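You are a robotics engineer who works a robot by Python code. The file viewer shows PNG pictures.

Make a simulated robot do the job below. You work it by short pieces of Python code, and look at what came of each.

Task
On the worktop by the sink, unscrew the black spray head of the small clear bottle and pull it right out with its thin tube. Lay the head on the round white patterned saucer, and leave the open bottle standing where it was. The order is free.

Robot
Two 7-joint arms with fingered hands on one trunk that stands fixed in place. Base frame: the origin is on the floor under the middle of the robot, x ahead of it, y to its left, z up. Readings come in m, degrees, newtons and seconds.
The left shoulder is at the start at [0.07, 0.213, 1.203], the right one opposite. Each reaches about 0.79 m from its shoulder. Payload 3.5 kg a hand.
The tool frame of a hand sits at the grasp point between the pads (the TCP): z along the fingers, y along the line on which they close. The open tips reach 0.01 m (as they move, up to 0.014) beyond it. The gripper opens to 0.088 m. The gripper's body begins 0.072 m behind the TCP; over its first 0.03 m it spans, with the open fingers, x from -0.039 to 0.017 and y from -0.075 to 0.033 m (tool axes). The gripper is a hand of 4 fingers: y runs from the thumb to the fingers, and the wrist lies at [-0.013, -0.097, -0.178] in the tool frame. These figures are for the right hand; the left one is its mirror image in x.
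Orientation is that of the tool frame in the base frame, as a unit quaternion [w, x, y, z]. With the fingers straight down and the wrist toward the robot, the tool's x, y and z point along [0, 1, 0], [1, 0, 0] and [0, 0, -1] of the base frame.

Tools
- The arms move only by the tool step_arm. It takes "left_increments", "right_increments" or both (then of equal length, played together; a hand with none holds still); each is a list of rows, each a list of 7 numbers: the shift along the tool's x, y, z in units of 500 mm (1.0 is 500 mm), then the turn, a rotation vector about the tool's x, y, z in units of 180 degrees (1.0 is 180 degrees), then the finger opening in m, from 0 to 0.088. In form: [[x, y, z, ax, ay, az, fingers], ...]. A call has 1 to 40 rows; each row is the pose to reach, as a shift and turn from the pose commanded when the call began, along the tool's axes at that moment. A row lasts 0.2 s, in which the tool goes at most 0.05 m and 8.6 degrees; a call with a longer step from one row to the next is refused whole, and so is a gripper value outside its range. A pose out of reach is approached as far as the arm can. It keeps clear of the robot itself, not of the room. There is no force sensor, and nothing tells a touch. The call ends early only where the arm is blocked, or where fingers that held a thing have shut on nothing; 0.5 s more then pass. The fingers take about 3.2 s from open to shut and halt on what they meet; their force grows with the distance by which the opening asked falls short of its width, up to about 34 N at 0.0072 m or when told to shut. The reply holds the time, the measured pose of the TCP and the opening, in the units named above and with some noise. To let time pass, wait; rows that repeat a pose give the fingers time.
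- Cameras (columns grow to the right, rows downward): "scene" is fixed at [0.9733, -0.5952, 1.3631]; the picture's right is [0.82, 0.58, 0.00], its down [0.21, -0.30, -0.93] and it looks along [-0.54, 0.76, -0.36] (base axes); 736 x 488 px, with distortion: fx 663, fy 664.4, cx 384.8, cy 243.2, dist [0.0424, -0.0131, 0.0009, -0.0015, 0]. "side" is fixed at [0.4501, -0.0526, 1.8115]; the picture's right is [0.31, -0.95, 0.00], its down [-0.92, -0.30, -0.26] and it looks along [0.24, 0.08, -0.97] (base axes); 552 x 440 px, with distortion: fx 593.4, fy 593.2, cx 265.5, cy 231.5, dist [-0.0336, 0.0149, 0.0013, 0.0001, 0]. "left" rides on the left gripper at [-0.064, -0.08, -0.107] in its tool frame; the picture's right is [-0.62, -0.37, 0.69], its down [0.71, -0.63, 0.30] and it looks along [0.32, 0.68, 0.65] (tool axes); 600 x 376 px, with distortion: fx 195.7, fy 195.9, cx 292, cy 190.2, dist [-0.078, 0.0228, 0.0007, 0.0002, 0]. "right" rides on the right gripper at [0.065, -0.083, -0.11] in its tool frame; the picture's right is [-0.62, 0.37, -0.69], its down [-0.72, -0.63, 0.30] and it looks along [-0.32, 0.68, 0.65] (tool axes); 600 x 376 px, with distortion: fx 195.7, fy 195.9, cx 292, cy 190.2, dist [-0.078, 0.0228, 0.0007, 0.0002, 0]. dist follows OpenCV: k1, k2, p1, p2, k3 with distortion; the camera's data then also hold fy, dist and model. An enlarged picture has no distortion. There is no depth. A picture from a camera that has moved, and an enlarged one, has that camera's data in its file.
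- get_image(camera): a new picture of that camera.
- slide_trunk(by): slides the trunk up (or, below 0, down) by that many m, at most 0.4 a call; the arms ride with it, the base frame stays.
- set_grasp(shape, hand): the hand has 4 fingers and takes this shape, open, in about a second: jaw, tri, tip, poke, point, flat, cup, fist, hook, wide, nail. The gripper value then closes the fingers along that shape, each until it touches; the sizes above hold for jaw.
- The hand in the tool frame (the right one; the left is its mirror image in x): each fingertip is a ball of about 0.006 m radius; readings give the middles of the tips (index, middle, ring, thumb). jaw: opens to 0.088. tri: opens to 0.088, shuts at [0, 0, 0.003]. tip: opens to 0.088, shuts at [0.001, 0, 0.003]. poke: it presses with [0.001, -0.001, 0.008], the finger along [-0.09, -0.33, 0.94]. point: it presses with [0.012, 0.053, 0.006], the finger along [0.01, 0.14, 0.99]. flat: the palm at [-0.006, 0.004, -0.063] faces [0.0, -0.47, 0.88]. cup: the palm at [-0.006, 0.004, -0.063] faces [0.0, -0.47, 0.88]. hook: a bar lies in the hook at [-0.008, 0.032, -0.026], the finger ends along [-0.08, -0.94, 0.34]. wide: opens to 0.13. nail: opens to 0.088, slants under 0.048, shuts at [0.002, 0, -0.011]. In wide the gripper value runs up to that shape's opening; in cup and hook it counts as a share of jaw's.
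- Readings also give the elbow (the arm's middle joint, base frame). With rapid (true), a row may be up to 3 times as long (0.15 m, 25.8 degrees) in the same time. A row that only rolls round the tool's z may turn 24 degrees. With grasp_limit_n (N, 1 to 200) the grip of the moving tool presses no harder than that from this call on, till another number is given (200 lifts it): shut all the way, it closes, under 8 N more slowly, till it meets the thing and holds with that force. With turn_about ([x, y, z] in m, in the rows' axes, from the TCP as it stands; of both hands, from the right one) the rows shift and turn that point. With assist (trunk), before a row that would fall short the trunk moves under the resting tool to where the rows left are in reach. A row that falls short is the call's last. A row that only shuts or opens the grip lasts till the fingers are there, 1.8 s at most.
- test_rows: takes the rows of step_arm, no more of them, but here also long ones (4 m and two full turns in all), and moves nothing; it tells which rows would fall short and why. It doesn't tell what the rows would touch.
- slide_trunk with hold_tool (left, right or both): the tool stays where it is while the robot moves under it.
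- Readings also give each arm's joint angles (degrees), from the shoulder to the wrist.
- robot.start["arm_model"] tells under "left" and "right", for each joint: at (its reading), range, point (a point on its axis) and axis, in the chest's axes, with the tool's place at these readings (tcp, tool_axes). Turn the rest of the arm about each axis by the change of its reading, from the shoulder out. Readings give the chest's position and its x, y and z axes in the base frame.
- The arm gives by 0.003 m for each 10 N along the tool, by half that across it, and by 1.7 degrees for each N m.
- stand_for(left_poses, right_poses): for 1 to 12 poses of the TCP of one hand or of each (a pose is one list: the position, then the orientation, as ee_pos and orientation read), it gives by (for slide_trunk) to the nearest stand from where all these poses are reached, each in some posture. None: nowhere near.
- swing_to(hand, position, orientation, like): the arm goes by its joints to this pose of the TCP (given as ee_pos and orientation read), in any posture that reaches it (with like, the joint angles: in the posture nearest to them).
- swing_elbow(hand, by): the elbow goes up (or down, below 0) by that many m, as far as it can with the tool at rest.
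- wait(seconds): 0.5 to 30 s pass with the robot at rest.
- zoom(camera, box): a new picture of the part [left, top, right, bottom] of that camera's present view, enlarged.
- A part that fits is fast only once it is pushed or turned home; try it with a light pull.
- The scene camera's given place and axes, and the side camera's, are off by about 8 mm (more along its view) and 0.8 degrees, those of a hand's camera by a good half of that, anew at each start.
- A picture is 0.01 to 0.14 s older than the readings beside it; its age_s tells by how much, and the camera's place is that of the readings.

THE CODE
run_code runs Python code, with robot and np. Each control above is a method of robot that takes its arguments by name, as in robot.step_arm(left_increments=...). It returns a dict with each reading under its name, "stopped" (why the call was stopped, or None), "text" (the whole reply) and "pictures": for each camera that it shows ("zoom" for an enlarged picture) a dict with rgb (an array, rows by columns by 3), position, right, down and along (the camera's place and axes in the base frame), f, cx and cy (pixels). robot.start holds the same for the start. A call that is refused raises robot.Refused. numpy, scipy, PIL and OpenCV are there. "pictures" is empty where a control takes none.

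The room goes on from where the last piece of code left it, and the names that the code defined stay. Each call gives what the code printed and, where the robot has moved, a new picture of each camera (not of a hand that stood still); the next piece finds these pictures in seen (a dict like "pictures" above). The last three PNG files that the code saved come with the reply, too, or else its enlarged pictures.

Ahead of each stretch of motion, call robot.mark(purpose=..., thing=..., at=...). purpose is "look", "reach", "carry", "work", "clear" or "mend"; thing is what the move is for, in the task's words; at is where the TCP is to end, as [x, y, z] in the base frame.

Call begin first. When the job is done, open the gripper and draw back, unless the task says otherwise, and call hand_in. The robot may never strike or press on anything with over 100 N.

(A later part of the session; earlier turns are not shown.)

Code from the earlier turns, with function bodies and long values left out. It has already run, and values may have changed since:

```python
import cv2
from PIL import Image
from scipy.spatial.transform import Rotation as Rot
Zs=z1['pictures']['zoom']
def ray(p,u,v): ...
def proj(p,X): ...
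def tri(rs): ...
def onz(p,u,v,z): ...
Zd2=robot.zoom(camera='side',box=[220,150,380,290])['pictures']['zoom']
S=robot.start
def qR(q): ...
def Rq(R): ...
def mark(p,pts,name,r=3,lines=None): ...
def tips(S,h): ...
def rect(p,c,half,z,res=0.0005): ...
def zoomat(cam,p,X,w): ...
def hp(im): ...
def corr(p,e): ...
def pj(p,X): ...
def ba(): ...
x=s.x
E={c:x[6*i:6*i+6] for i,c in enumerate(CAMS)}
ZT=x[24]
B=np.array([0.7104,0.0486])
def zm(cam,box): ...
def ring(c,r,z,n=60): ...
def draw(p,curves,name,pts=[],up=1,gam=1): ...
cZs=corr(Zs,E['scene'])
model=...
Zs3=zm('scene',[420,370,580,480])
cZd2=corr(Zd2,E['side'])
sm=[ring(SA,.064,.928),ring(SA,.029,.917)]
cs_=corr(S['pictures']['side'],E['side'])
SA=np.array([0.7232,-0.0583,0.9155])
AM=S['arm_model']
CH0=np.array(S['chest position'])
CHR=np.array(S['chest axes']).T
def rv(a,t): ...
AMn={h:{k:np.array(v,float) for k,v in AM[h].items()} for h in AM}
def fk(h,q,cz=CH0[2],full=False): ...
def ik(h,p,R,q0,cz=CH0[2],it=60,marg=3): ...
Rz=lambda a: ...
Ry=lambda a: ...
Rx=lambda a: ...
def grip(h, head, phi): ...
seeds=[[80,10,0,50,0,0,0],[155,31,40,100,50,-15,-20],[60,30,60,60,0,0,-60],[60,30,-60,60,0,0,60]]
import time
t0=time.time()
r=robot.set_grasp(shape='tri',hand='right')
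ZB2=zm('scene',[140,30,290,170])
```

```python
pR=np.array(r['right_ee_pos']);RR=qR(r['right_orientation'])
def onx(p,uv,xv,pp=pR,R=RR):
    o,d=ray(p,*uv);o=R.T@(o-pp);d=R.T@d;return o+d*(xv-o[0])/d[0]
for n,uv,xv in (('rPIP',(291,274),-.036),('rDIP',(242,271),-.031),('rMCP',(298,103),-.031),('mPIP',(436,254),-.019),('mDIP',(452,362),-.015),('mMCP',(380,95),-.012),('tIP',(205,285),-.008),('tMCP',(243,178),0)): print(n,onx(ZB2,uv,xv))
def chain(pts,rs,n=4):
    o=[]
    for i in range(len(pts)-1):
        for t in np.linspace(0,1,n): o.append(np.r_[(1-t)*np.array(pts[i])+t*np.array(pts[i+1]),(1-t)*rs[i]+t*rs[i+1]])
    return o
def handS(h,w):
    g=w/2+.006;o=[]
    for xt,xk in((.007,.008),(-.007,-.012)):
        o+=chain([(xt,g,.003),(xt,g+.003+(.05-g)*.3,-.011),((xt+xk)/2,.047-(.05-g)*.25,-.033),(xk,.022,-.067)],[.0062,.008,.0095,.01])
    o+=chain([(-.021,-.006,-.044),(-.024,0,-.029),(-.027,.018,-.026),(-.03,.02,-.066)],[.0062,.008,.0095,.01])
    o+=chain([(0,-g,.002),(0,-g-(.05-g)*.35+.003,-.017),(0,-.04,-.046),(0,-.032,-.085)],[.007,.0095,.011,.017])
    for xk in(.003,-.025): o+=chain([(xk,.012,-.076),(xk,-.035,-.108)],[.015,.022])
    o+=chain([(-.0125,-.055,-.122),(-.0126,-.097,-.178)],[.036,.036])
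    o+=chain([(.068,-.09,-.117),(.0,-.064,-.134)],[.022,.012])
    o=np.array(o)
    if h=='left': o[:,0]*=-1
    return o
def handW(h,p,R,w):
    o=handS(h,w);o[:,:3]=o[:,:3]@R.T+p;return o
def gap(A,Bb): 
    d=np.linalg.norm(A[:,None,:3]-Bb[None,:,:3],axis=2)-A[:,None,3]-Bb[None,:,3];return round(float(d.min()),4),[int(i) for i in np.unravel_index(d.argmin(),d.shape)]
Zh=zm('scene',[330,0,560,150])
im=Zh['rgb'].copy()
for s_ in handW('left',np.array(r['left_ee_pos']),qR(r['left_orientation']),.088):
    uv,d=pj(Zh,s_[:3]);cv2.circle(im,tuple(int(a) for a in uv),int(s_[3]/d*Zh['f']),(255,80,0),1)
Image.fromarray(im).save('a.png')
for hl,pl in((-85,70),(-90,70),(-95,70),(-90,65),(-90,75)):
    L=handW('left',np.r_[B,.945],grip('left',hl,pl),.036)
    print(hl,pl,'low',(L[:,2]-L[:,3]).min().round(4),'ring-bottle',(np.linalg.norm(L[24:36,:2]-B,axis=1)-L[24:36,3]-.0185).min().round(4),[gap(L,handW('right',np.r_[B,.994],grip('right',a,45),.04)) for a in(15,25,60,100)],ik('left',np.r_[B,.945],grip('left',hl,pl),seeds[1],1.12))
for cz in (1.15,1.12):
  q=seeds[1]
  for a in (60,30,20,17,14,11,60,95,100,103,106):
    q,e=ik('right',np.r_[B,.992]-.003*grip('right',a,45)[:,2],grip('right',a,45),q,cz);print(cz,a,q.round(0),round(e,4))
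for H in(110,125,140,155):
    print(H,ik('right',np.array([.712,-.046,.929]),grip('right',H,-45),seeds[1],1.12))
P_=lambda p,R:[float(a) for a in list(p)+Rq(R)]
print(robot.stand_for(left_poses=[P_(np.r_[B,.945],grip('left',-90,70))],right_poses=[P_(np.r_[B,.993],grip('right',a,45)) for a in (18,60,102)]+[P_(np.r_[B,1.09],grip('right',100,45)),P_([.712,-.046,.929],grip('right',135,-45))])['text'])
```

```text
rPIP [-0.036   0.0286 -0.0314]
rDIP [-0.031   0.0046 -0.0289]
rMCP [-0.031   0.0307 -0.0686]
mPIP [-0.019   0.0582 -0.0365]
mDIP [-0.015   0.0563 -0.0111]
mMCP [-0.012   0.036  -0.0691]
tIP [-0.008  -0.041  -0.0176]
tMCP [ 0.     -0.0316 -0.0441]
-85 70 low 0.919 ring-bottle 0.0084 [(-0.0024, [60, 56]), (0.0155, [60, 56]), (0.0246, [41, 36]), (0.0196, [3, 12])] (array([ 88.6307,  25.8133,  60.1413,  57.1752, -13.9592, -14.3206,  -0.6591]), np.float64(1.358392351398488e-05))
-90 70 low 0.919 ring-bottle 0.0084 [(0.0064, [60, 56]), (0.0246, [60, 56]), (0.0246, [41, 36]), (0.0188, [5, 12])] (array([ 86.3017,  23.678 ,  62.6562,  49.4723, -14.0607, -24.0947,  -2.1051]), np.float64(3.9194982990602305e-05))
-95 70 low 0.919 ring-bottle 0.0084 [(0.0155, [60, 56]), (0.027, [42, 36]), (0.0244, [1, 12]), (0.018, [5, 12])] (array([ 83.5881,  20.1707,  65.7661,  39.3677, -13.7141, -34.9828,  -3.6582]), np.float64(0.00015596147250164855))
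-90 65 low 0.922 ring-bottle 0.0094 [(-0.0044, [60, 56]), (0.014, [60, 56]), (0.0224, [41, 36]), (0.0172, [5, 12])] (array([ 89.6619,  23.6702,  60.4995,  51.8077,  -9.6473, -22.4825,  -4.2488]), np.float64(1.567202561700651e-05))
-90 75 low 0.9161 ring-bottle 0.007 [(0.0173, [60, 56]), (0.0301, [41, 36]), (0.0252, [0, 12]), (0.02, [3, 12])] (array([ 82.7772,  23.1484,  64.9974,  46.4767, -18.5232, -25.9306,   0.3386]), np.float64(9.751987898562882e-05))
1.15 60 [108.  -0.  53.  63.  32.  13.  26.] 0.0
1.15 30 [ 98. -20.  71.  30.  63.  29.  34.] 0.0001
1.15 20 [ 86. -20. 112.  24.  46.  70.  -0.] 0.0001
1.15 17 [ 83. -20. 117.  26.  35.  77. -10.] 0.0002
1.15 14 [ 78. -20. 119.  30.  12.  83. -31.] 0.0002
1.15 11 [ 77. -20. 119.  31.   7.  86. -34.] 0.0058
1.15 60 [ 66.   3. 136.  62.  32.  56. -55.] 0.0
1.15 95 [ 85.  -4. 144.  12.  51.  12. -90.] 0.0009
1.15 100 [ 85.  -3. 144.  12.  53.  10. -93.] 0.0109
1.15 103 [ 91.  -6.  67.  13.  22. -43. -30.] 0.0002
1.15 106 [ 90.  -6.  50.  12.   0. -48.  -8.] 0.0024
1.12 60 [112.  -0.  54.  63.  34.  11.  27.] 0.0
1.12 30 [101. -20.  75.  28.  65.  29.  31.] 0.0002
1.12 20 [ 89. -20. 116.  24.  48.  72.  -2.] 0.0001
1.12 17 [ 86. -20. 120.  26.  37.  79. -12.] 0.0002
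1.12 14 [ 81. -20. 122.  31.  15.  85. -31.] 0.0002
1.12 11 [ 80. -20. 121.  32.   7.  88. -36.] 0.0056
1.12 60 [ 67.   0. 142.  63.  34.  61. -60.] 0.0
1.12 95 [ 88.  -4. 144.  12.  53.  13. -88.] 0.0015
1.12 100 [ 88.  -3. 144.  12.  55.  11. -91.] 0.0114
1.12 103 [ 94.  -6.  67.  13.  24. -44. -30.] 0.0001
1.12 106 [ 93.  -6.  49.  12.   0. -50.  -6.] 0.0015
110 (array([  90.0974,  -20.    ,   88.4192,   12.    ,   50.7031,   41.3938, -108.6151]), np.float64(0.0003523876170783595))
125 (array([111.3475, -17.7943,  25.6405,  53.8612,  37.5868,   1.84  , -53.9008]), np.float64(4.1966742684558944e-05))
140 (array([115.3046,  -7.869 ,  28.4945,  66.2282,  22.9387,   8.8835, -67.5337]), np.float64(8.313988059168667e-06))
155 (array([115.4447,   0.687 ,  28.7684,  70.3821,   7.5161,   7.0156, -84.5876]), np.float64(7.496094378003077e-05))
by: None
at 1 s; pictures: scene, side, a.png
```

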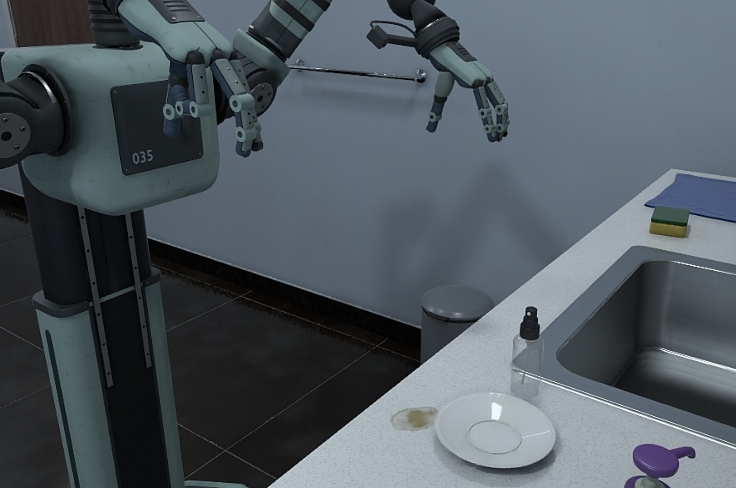

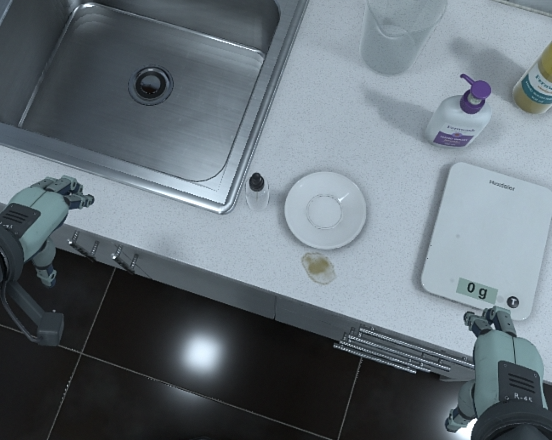

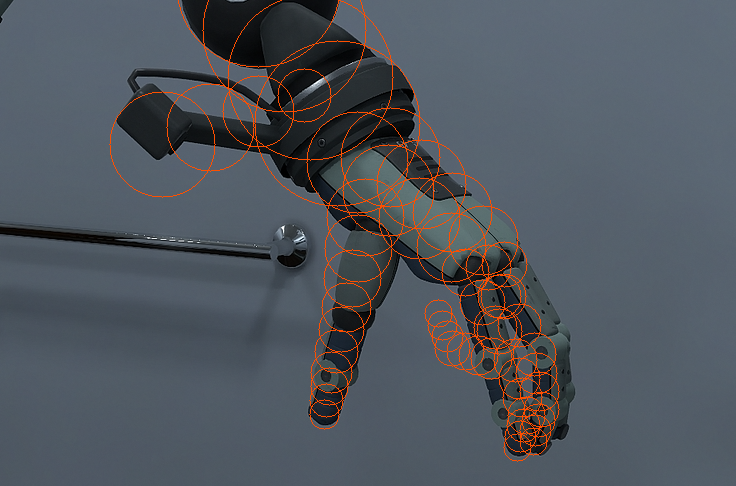

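```python
R0=grip('right',90,0)
CMD={'left':[np.array([0.524,0.2043,1.1744]),qR([-0.001,0.707,0.707,0.0]),0.088],'right':[np.array([0.5137,-0.2279,1.2415]),qR([-0.001,0.707,0.7075,-0.001]),0.088]}
def rows(h,path):
    p0,R0,_=CMD[h]
    return [[float(v) for v in np.r_[R0.T@(p-p0)/.5,Rot.from_matrix(R0.T@R).as_rotvec()/np.pi,w]] for p,R,w in path]
def gp(h,a,phi,z,c=None,off=.003):
    R=grip(h,a,phi);return np.r_[B if c is None else c,z]-off*R[:,2],R
for h,sg in(('right',1),('left',-1)):
  for phi in (45,58):
    for an in ([60,45,35,30,25,20,15,10,5,0,-5],[60,80,90,94,97,100,103,106,109]):
        t=robot.test_rows(**{h+'_increments':rows(h,[gp(h,sg*a,phi,.992)+(.04,) for a in an])})
        print(h,phi,an,t['text'],'\n')
```

```text
right 45 [60, 45, 35, 30, 25, 20, 15, 10, 5, 0, -5] right hand would fall short: row 8, 9, 10, 11 (row 8: joint 2 at its end (1 is at the shoulder); short by 0.0 m and 4.0 degrees; no clear posture reaches the last pose from here; with assist the robot looks for a place from which the rows are in reach)
right fingertips at the last pose, as now bent (base frame): [[0.71, 0.0, 0.998], [0.701, -0.001, 0.987], [0.663, 0.059, 1.01], [0.713, 0.099, 0.993]] 

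right 45 [60, 80, 90, 94, 97, 100, 103, 106, 109] right hand would fall short: row 8, 9 (row 8: the arm is stretched; short by 0.002 m and 3.0 degrees; no clear posture reaches the last pose from here; it does with the tool turned by [7.0, -20.0, -21.0] degrees about the base axes; with assist the robot looks for a place from which the rows are in reach)
right fingertips at the last pose, as now bent (base frame): [[0.755, 0.069, 0.998], [0.759, 0.06, 0.987], [0.72, 0.001, 1.01], [0.664, 0.031, 0.993]] 

right 58 [60, 45, 35, 30, 25, 20, 15, 10, 5, 0, -5] right hand would fall short: row 9, 10, 11 (row 9: joint 2 at its end (1 is at the shoulder); short by 0.0 m and 5.0 degrees; no clear posture reaches the last pose from here; it does with the tool turned by [16.0, -1.0, 25.0] degrees about the base axes; with assist the robot looks for a place from which the rows are in reach)
right fingertips at the last pose, as now bent (base frame): [[0.709, 0.0, 0.998], [0.702, -0.001, 0.986], [0.66, 0.059, 0.999], [0.713, 0.099, 0.993]] 

right 58 [60, 80, 90, 94, 97, 100, 103, 106, 109] right hand would fall short: row 8, 9 (row 8: the arm is stretched; short by 0.002 m and 6.0 degrees; no clear posture reaches the last pose from here; it does with the tool turned by [5.0, -15.0, -25.0] degrees about the base axes; with assist the robot looks for a place from which the rows are in reach)
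right fingertips at the last pose, as now bent (base frame): [[0.756, 0.067, 0.999], [0.759, 0.061, 0.986], [0.721, -0.001, 0.999], [0.664, 0.031, 0.993]] 

left 45 [60, 45, 35, 30, 25, 20, 15, 10, 5, 0, -5] every row is in reach
left fingertips at the last pose, as now bent (base frame): [[0.707, 0.098, 0.998], [0.698, 0.099, 0.987], [0.686, 0.098, 0.98], [0.711, -0.001, 0.995]] 

left 45 [60, 80, 90, 94, 97, 100, 103, 106, 109] every row is in reach
left fingertips at the last pose, as now bent (base frame): [[0.754, 0.031, 0.998], [0.758, 0.039, 0.987], [0.762, 0.05, 0.98], [0.662, 0.067, 0.995]] 

left 58 [60, 45, 35, 30, 25, 20, 15, 10, 5, 0, -5] every row is in reach
left fingertips at the last pose, as now bent (base frame): [[0.706, 0.098, 0.998], [0.7, 0.099, 0.986], [0.69, 0.098, 0.976], [0.711, -0.001, 0.995]] 

left 58 [60, 80, 90, 94, 97, 100, 103, 106, 109] left hand would fall short: row 8, 9 (row 8: the arm is stretched; short by 0.002 m and 3.0 degrees; no clear posture reaches the last pose from here; it does with the tool turned by [16.0, -18.0, 18.0] degrees about the base axes; with assist the robot looks for a place from which the rows are in reach)
left fingertips at the last pose, as now bent (base frame): [[0.754, 0.032, 0.999], [0.757, 0.038, 0.986], [0.761, 0.047, 0.976], [0.662, 0.067, 0.995]]
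at 1 s; pictures: scene, side
```

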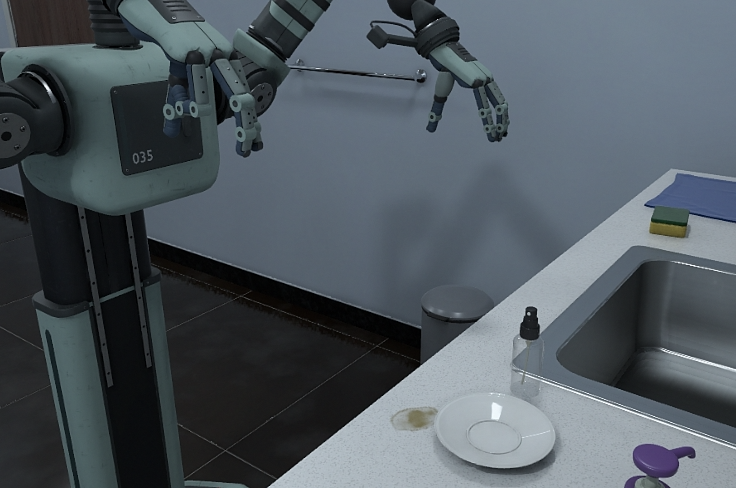

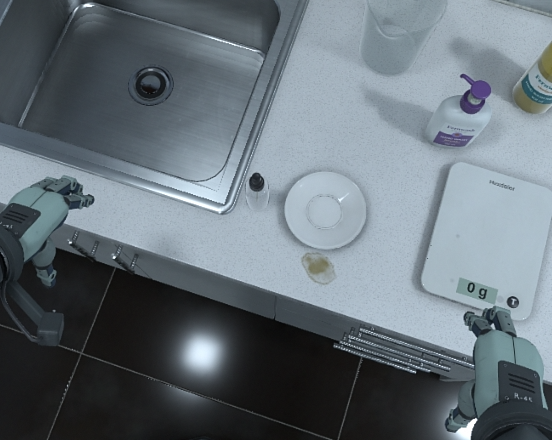

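```python
def handS(h,w):
    g=w/2+.006;o=[]
    for xt,xk in((.007,.010),(-.007,-.011)):
        o+=chain([(xt,g,.003),(xt,g+.006+(.05-g)*.2,-.011),((xt+xk)/2,.056-(.05-g)*.35,-.035),(xk,.033,-.068)],[.0062,.008,.0095,.01])
    o+=chain([(-.021,-.006,-.044),(-.024,0.004,-.029),(-.028,.028,-.031),(-.03,.03,-.068)],[.0062,.008,.0095,.01])
    o+=chain([(0,-g,.002),(0,-g-(.05-g)*.35+.007,-.017),(0,-.032,-.045),(0,-.028,-.085)],[.007,.0095,.011,.017])
    for xk in(.003,-.025): o+=chain([(xk,.018,-.078),(xk,-.035,-.108)],[.015,.022])
    o+=chain([(-.0125,-.055,-.122),(-.0126,-.097,-.178)],[.034,.036])
    o+=chain([(.068,-.092,-.12),(.0,-.064,-.134)],[.02,.012])
    o=np.array(o)
    if h=='left': o[:,0]*=-1
    return o
def ease(n): t=np.arange(1,n+1)/n; return .25*t+.75*(3*t**2-2*t**3)
def slerp(Ra,Rb,t): return Ra@Rot.from_rotvec(t*Rot.from_matrix(Ra.T@Rb).as_rotvec()).as_matrix()
def bez(P,t):
    P=[np.array(p,float) for p in P]
    while len(P)>1: P=[(1-t)*a+t*b for a,b in zip(P[:-1],P[1:])]
    return P[0]
def curve(st,p,R,w,n,via=[]):
    return [(bez([st[0]]+list(via)+[p],t),slerp(st[1],R,t),st[2]+(w-st[2])*t) for t in ease(n)]
def report(r):
    print('stopped',r['stopped'],'t',r['clock'],'chest',r['chest position'])
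    for h in('left','right'):
        p=np.array(r[h+'_ee_pos']);R=qR(r[h+'_orientation'])
        print(h,p,'err mm',((p-CMD[h][0])*1e3).round(1),'deg',np.degrees(Rot.from_matrix(R@CMD[h][1].T).as_rotvec()).round(1),'w',r[h+'_gripper_width'],'q',r[h+'_joint angles'])
        print('   tips',[r[h+'_fingertips'][i] for i in(0,1,3)],'world',tips(r,h)[[0,1,3]].round(4).tolist())
def go(quiet=False,**kw):
    global r
    a={k:v for k,v in kw.items() if k not in('left','right')}
    for h in('left','right'):
        if h in kw: a[h+'_increments']=rows(h,kw[h])
    r=robot.step_arm(**a)
    for h in('left','right'):
        if h in kw: CMD[h]=list(kw[h][-1])
    if not quiet or r['stopped']: report(r)
    if r['stopped']: print(r['text'])
    return r
PHI=50;HL,PL,ZL=-94,72,0.950;ZC_=0.992
pL,RL=gp('left',HL,PL,ZL); pRg,RRg=gp('right',22,PHI,ZC_)
dz=-0.07
stL=[CMD['left'][0]+[0,0,dz]]+CMD['left'][1:];stR=[CMD['right'][0]+[0,0,dz]]+CMD['right'][1:]
pathL=curve(stL,pL-.045*RL[:,2],RL,.062,14,via=[pL-.12*RL[:,2]+[0,0,.02]])
pathR=curve(stR,pRg-.05*RRg[:,2]+[0,0,.01],RRg,.044,14,via=[pRg-.11*RRg[:,2]+[0,0,.03]])
for a,b in zip(pathL,pathR):
    A=handW('left',*a);Bb=handW('right',*b);print(gap(A,Bb),(A[:,2]-A[:,3]).min().round(3),end='; ')
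print(gap(handW('left',pL,RL,.036),handW('right',pRg,RRg,.04)))
robot.mark(purpose='reach',thing='small clear bottle',at=[float(a) for a in pL])
robot.set_grasp(shape='tri',hand='left')
r=robot.slide_trunk(by=dz)
CMD['left']=stL;CMD['right']=stR;report(r)
t=robot.test_rows(left_increments=rows('left',pathL),right_increments=rows('right',pathR));print(t['text'])
if 'every row is in reach' in t['text']: go(left=pathL,right=pathR)
```

```text
(0.2522, [60, 60]) 1.089; (0.2336, [60, 60]) 1.08; (0.2111, [60, 60]) 1.067; (0.1872, [60, 60]) 1.053; (0.1643, [60, 60]) 1.038; (0.1441, [60, 60]) 1.023; (0.1276, [60, 60]) 1.008; (0.1153, [60, 60]) 0.995; (0.1068, [60, 60]) 0.983; (0.1012, [36, 36]) 0.971; (0.0859, [36, 36]) 0.959; (0.0755, [36, 36]) 0.949; (0.069, [36, 36]) 0.942; (0.0658, [36, 36]) 0.938; (0.0205, [41, 36])
stopped None t 3.2 chest [0.0036, -0.0006, 1.1339]
left [0.5233 0.2042 1.1071] err mm [-0.7 -0.1  2.7] deg [0. 0. 0.] w 0.0865 q [155.8, 31.8, 40.1, 107.3, 51.4, -13.8, -20.6]
   tips [[-0.0072, 0.0498, 0.0013], [0.0071, 0.0499, 0.0034], [-0.0001, -0.0495, 0.0011]] world [[0.5731, 0.197, 1.1057], [0.5732, 0.2113, 1.1036], [0.4738, 0.2041, 1.1061]]
right [ 0.5142 -0.2279  1.1709] err mm [ 0.5  0.  -0.6] deg [-0.  0. -0.] w 0.0864 q [163.2, 31.3, 38.5, 100.4, 54.8, -24.6, -27.2]
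   tips [[0.0069, 0.0489, 0.0021], [-0.0066, 0.0497, 0.0031], [0.0, -0.0499, 0.0012]] world [[0.5631, -0.221, 1.1687], [0.5639, -0.2345, 1.1677], [0.4643, -0.2279, 1.1698]]
every row is in reach
left fingertips at the last pose, as now bent (base frame): [[0.76, 0.087, 0.973], [0.762, 0.091, 0.959], [0.709, 0.145, 0.961], [0.662, 0.097, 0.966]]
right fingertips at the last pose, as now bent (base frame): [[0.696, -0.01, 1.04], [0.689, -0.014, 1.029], [0.625, 0.021, 1.049], [0.654, 0.08, 1.035]]
stopped None t 7.5 chest [0.0046, 0.001, 1.1314]
left [0.7129 0.0942 0.9677] err mm [-0.7  0.1  2.9] deg [-0.   0.2 -0. ] w 0.0629 q [83.1, 26.6, 72.1, 42.6, -9.4, -38.2, -8.4]
   tips [[-0.0069, 0.0377, 0.0029], [0.0067, 0.0376, 0.0042], [-0.0003, -0.0383, 0.003]] world [[0.7502, 0.0867, 0.9733], [0.7502, 0.0896, 0.9599], [0.6745, 0.094, 0.9672]]
right [0.6723 0.032  1.036 ] err mm [-0.5 -1.4 -0.1] deg [-0.1 -0.2 -0.1] w 0.044 q [114.6, -19.9, 56.3, 52.4, 74.8, 15.7, 67.7]
   tips [[0.0075, 0.0285, 0.0031], [-0.0085, 0.0275, 0.0035], [-0.0008, -0.0278, 0.0023]] world [[0.6896, 0.0083, 1.0399], [0.68, 0.0054, 1.0273], [0.6631, 0.0582, 1.0338]]
at 8 s; pictures: scene, right, left, side
```

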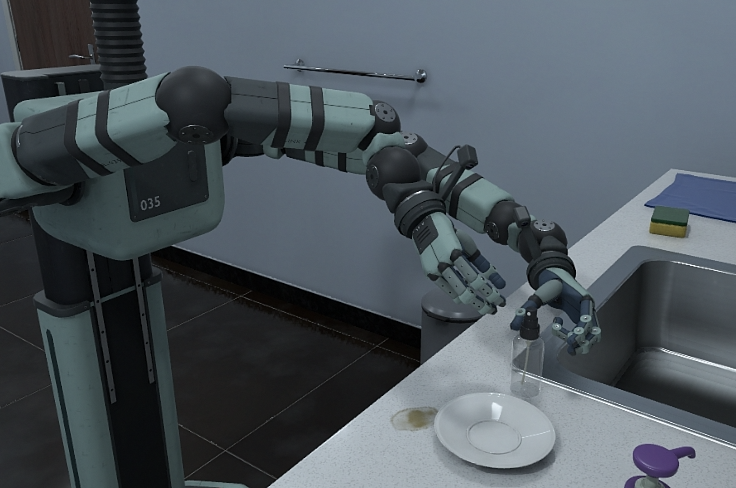

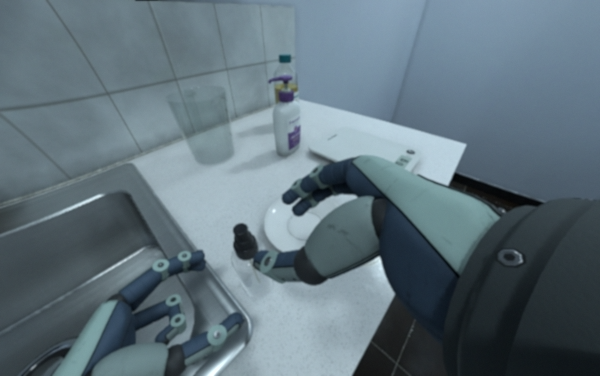

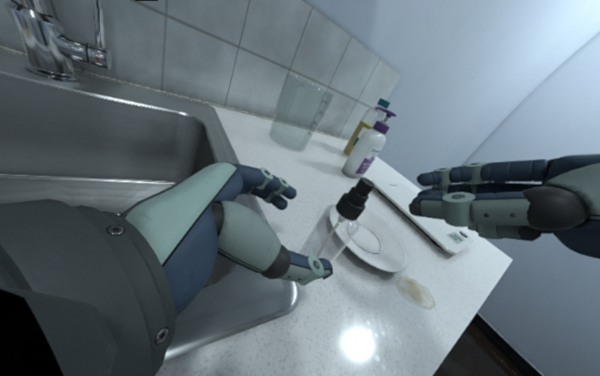

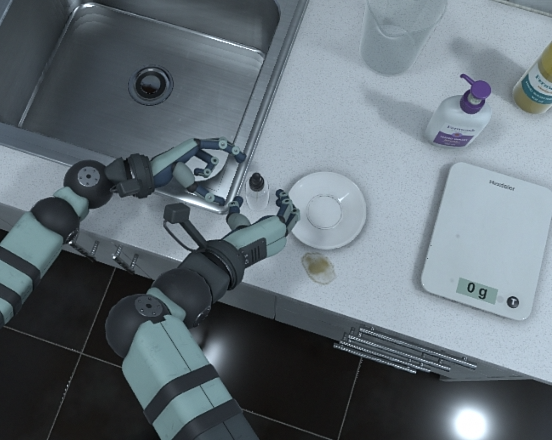

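```python
def bmodel(c=None,dz=0):
    c=B if c is None else c
    return [ring(c,.0068,1.019+dz),ring(c,.0113,0.999+dz),ring(c,.0113,0.985+dz),ring(c,.0185,ZT+.002)]
def T6(r): return list(tips(r,'left')[[0,1,3]])+list(tips(r,'right')[[0,1,3]])
Y1=zm('scene',[460,280,610,400]);Y2=zm('side',[205,135,315,235]);Y3=zm('right',[160,180,330,345]);Y4=zm('left',[255,150,455,290])
draw(Y1,bmodel(),'a.png',T6(r),up=2,gam=.6);draw(Y2,bmodel(),'b.png',T6(r),up=2,gam=.6)
Image.fromarray(np.vstack([draw(Y3,bmodel(),None,T6(r),up=2,gam=.6),draw(Y4,bmodel(),None,T6(r),up=2,gam=.6)])).save('c.png')
```

```text
at 8 s; pictures: a.png, b.png, c.png
```

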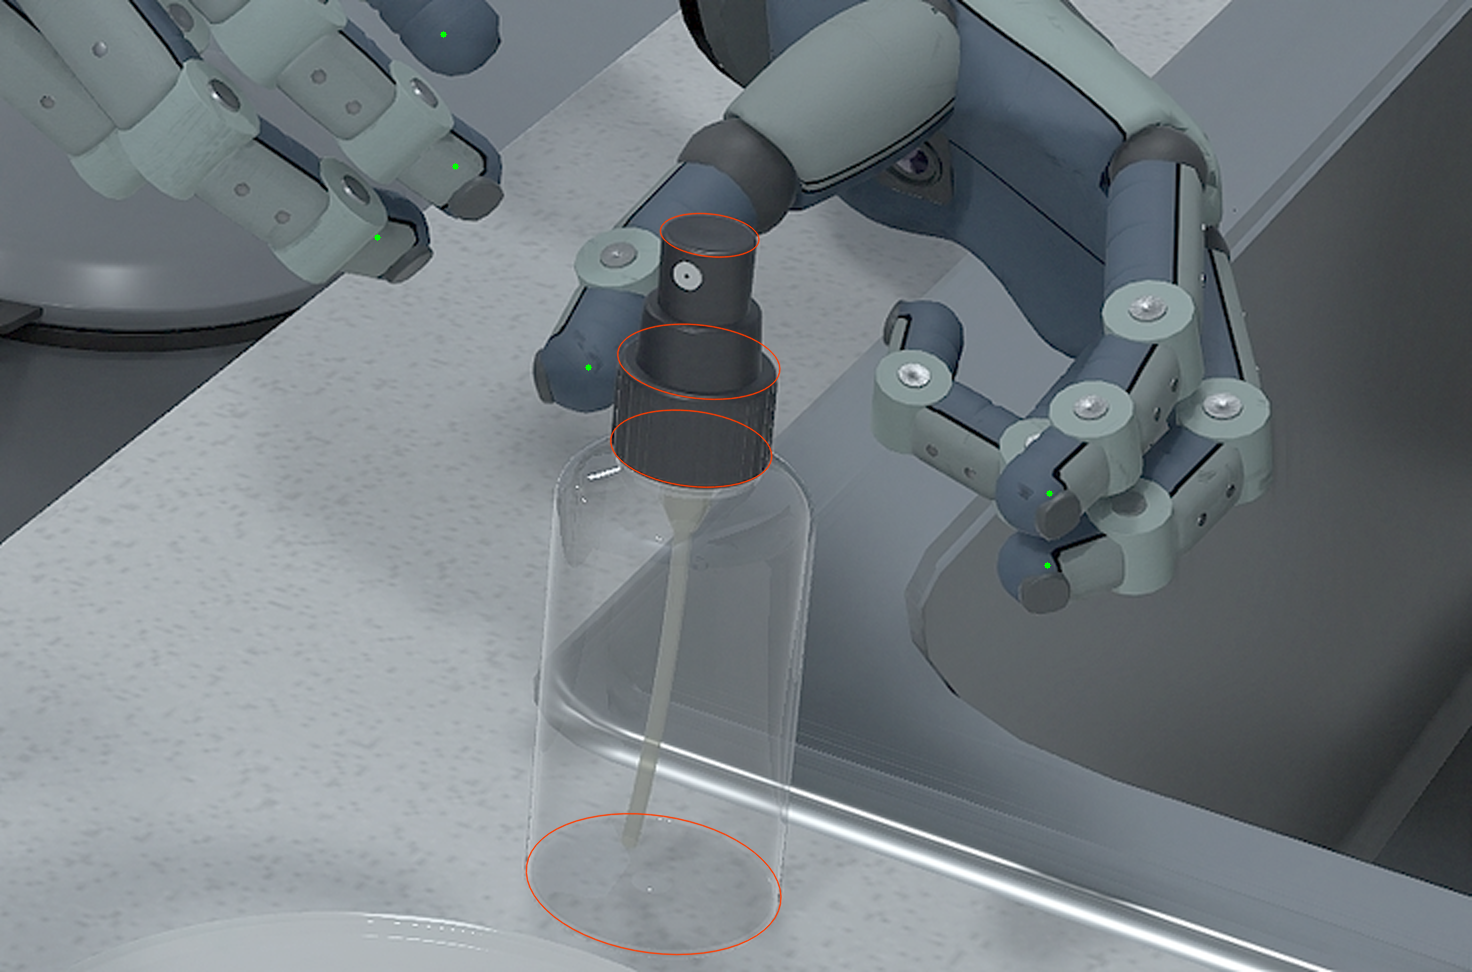

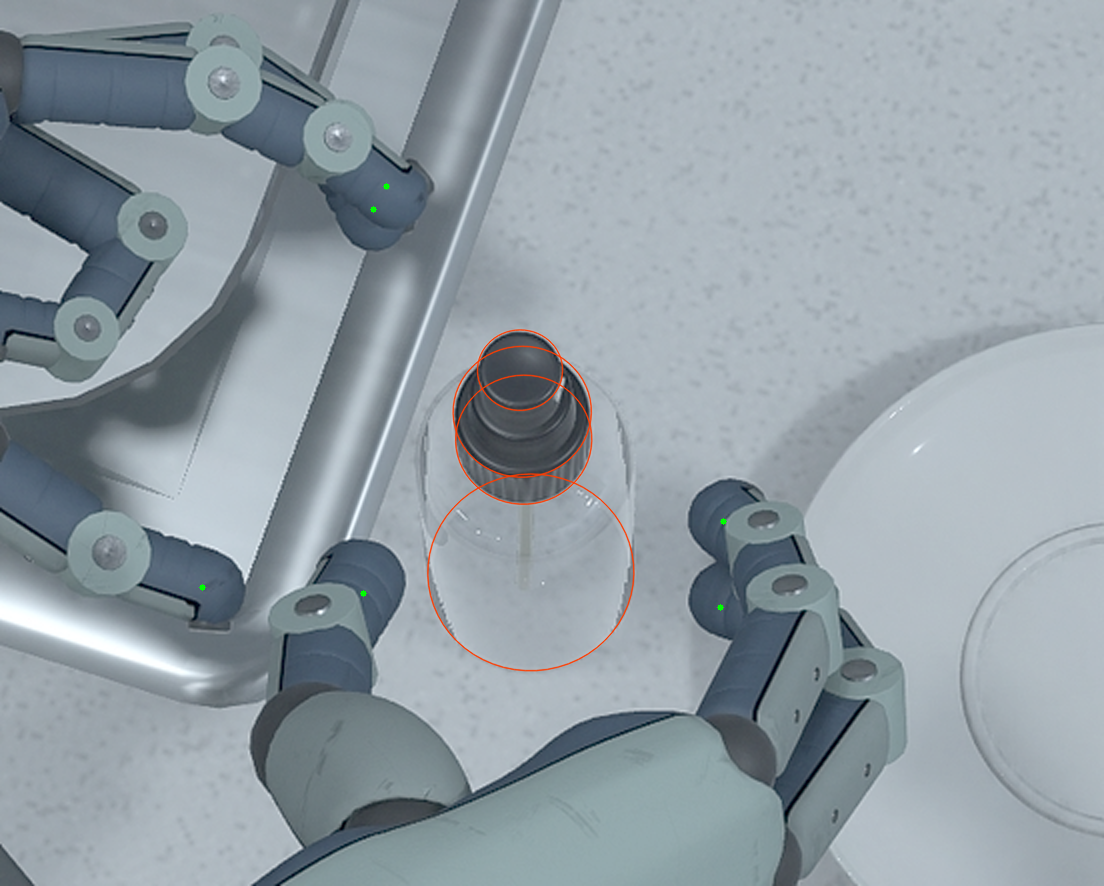

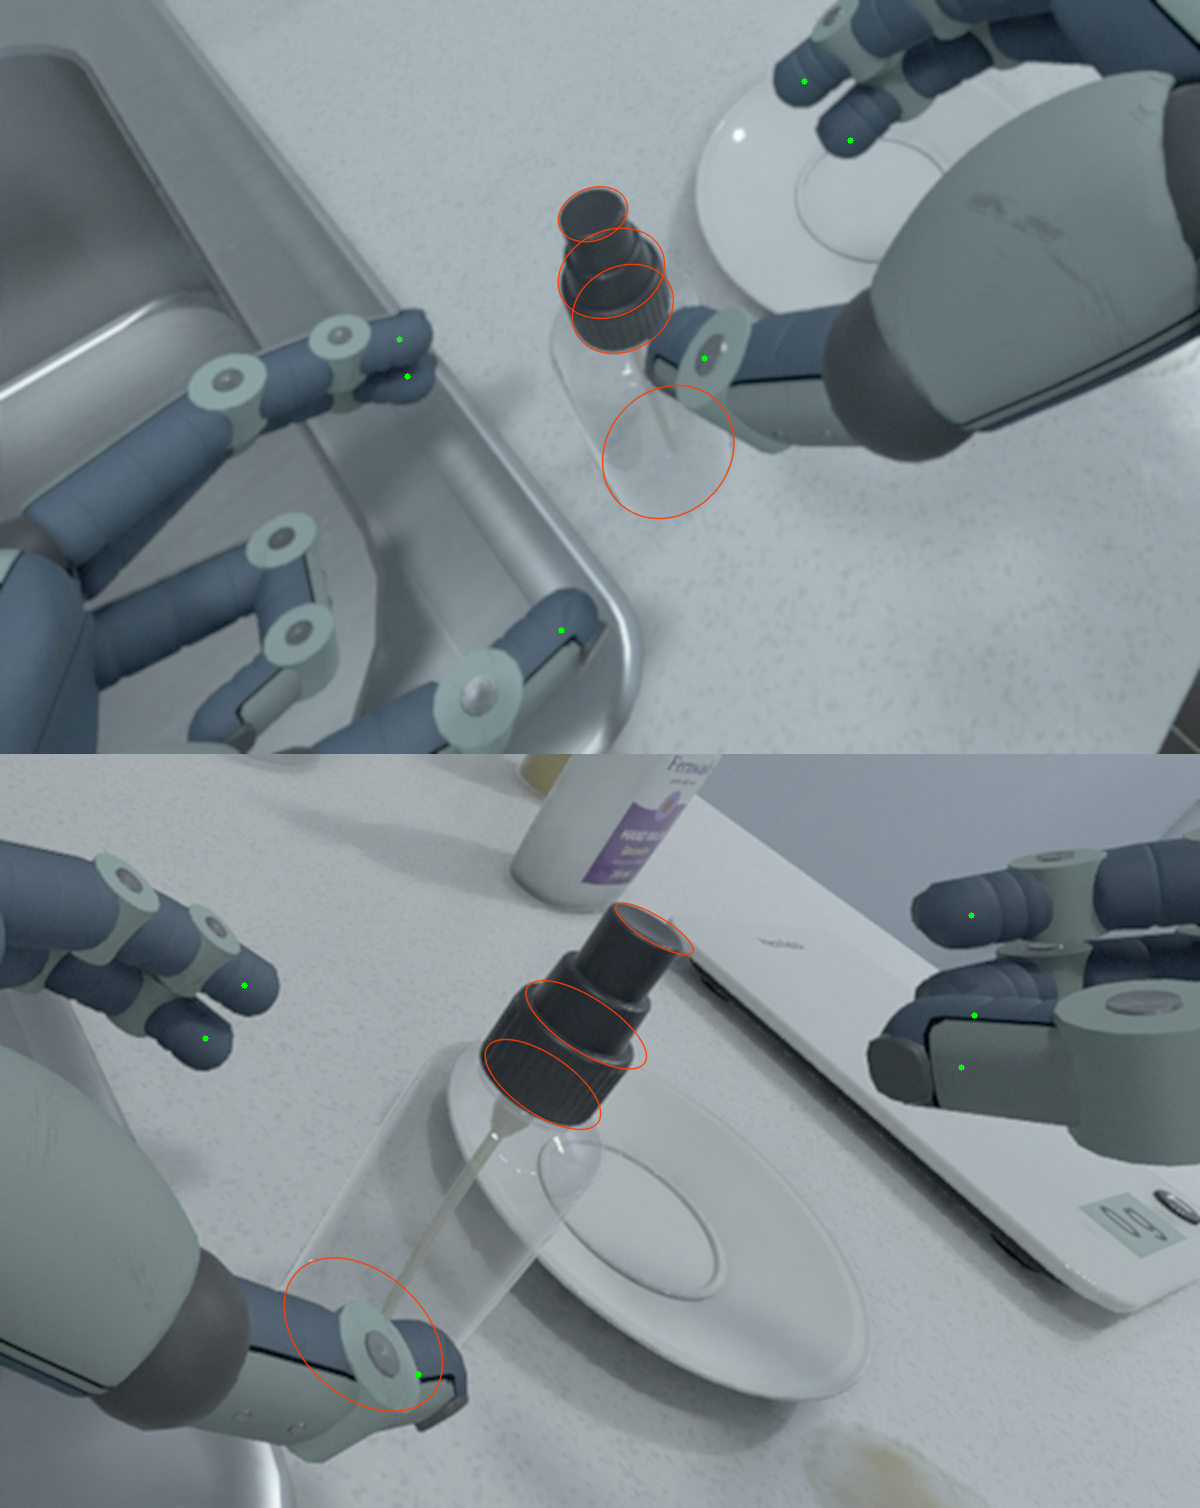

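```python
CMD['left'][0]=CMD['left'][0]+[-.0007,0,.0028];CMD['right'][0]=CMD['right'][0]+[0,-.0007,-.0002]
pL,RL=gp('left',HL,PL,ZL,off=.003); pRg,RRg=gp('right',22,PHI,.9917)
robot.mark(purpose='reach',thing='small clear bottle and its black spray head',at=[float(a) for a in pL])
pl=curve(CMD['left'],pL,RL,.046,6)+[(pL,RL,0.0)]
pr=curve(CMD['right'],pRg,RRg,.034,7)
go(left=pl,right=pr,grasp_limit_n=28)
def look(dz=0,c=None):
    global Y1,Y2,Y3,Y4
    Y1=zm('scene',[455,295,605,405]);Y2=zm('side',[212,150,304,224]);Y3=zm('right',[215,165,355,290]);Y4=zm('left',[250,110,450,280])
    f=lambda Y:cv2.resize(draw(Y,bmodel(c,dz),None,T6(r),up=2,gam=.6),(800,int(800*Y['rgb'].shape[0]/Y['rgb'].shape[1])),interpolation=cv2.INTER_AREA)
    a=np.vstack([f(Y1),f(Y3)]);b=np.vstack([f(Y2),f(Y4)]);H=max(len(a),len(b))
    Image.fromarray(np.hstack([np.pad(i,((0,H-len(i)),(0,0),(0,0))) for i in(a,b)])).save('a.png')
look()
```

```text
stopped None t 10.9 chest [0.0053, 0.0002, 1.1329]
left [0.7085 0.0524 0.9499] err mm [-2.1  1.  -1. ] deg [-0.   0.2 -0. ] w 0.0322 q [81.4, 22.7, 71.8, 43.4, -10.0, -33.1, -8.8]
   tips [[-0.007, 0.0221, 0.0033], [0.0069, 0.0232, 0.003], [0.0006, -0.0209, 0.0011]] world [[0.7302, 0.0456, 0.9555], [0.7316, 0.05, 0.9423], [0.6876, 0.053, 0.9491]]
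right [0.7088 0.0483 0.9947] err mm [0.5 0.6 1.1] deg [-0.2 -0.2  0. ] w 0.0354 q [85.4, -13.3, 109.8, 38.5, 53.1, 72.5, 10.3]
   tips [[0.0067, 0.0231, 0.0036], [-0.0079, 0.0233, 0.0027], [-0.0004, -0.0246, 0.0019]] world [[0.724, 0.0295, 0.9976], [0.7148, 0.0255, 0.987], [0.7007, 0.0715, 0.9931]]
at 11 s; pictures: scene, right, left, side, a.png
```

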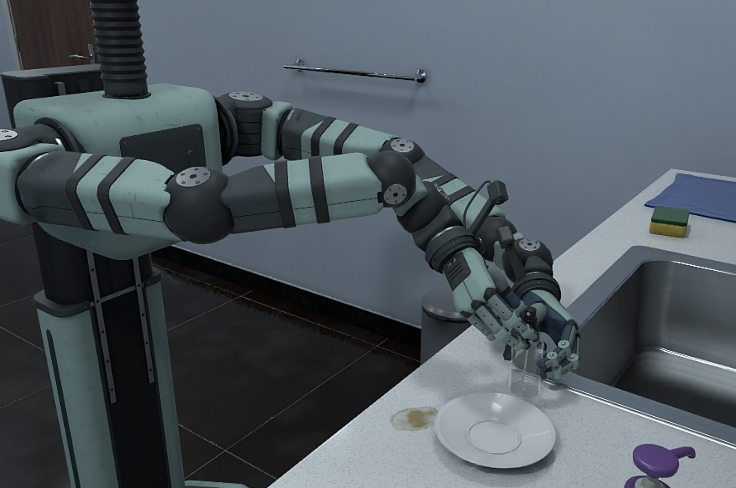

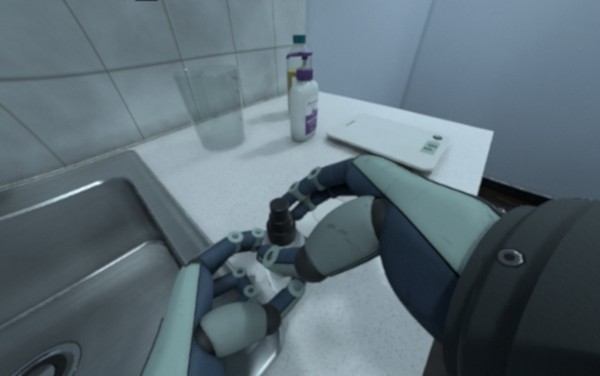

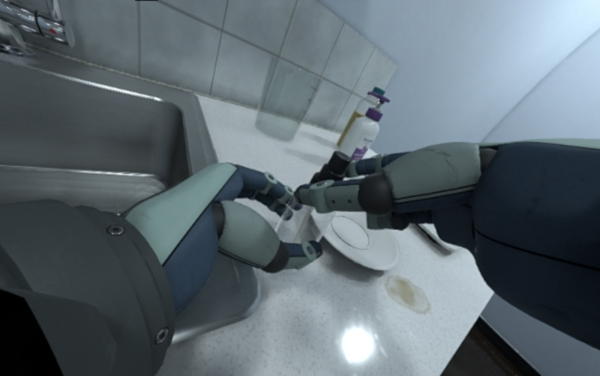

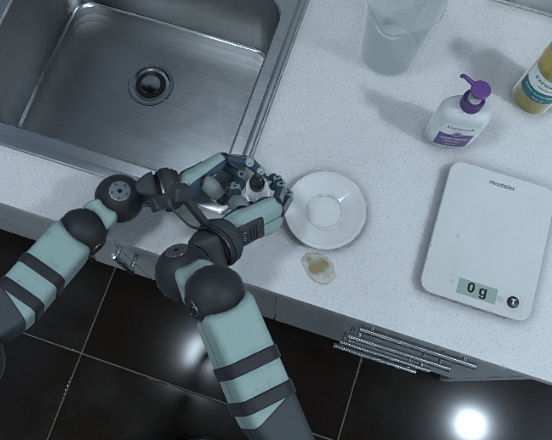

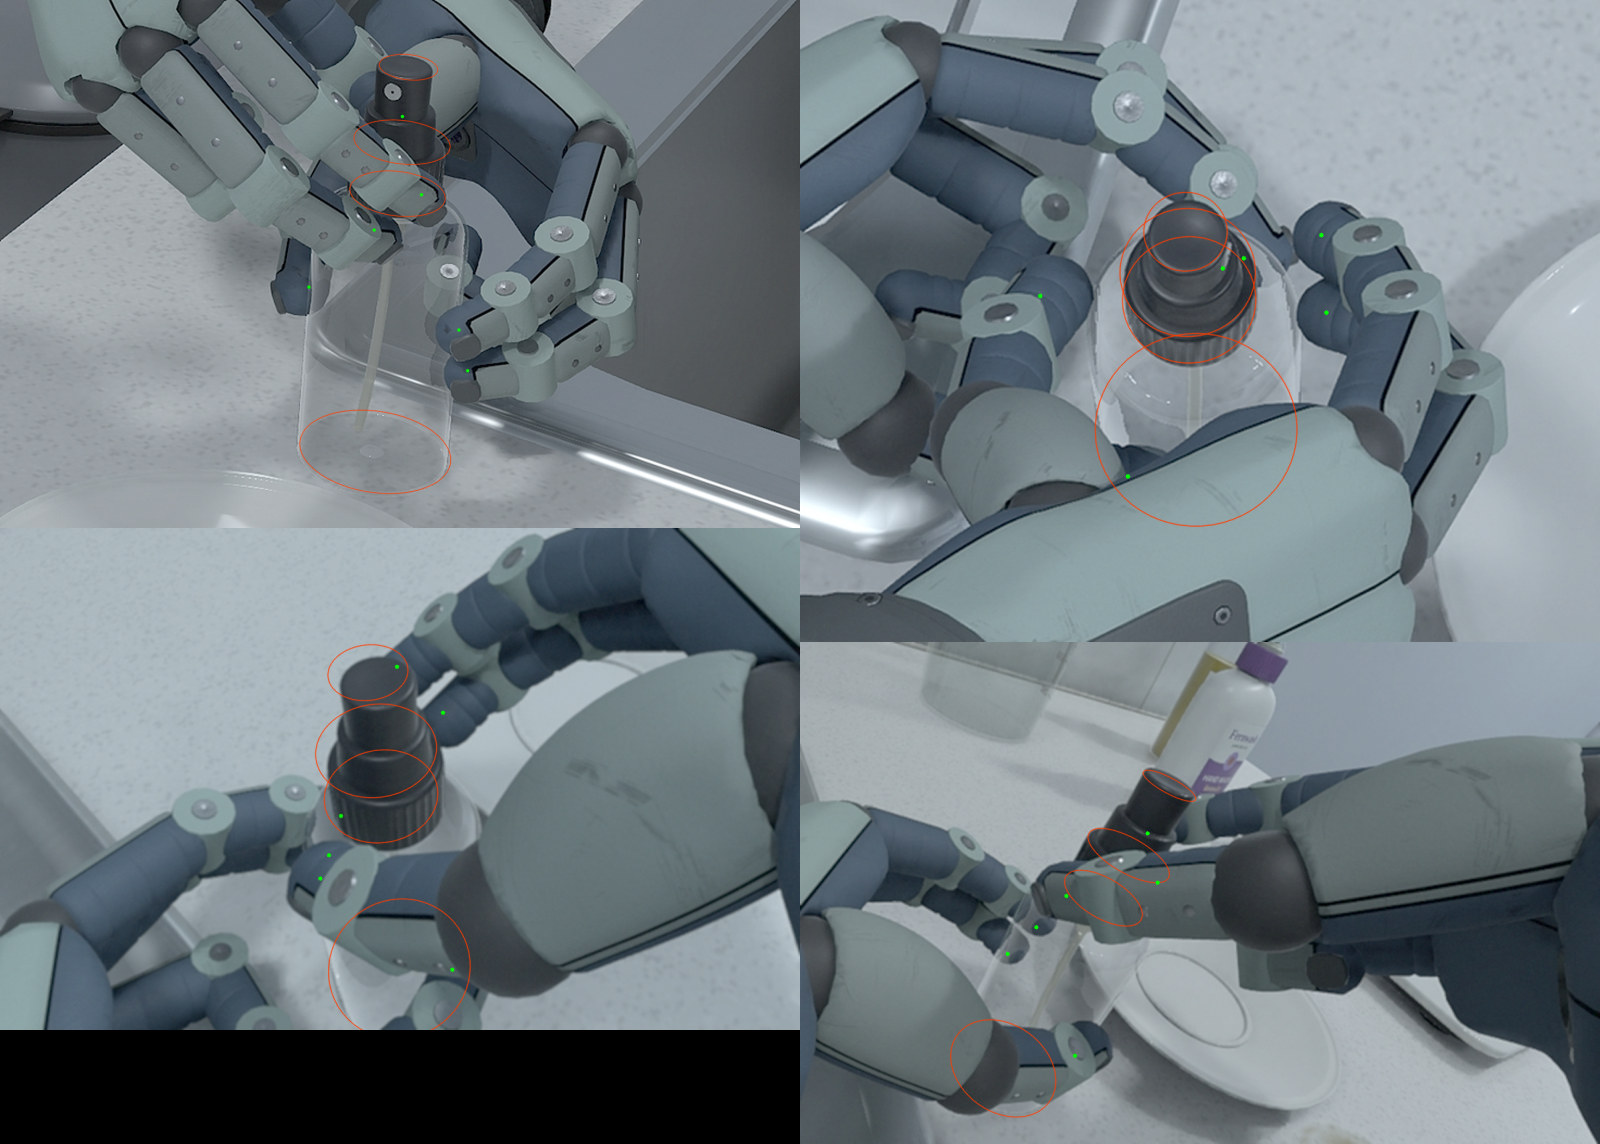

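```python
robot.mark(purpose='work',thing='black spray head',at=[float(a) for a in gp('right',100,PHI,.992)[0]])
go(right=[(CMD['right'][0],CMD['right'][1],0.0)],grasp_limit_n=28)
look()
```

```text
stopped None t 12.6 chest [0.0048, 0.0002, 1.1329]
left [0.7087 0.0513 0.951 ] err mm [-1.9 -0.1  0.1] deg [-0.   0.2 -0. ] w 0.0275 q [81.4, 22.7, 71.9, 43.3, -10.1, -33.2, -8.8]
   tips [[-0.007, 0.0221, 0.0033], [0.0076, 0.0233, 0.0029], [-0.0002, -0.0202, 0.0017]] world [[0.7304, 0.0445, 0.9566], [0.7319, 0.0492, 0.9428], [0.6884, 0.051, 0.9507]]
right [0.7082 0.048  0.9945] err mm [-0.1  0.3  0.9] deg [-0.4 -0.2  0. ] w 0.0163 q [85.5, -13.4, 109.8, 38.4, 53.0, 72.5, 10.2]
   tips [[0.0049, 0.0137, 0.003], [-0.0046, 0.0136, 0.0022], [-0.0014, -0.0154, 0.0012]] world [[0.7184, 0.0374, 0.9964], [0.7121, 0.0349, 0.9897], [0.7024, 0.0623, 0.9925]]
at 13 s; pictures: scene, right, left, side, a.png
```

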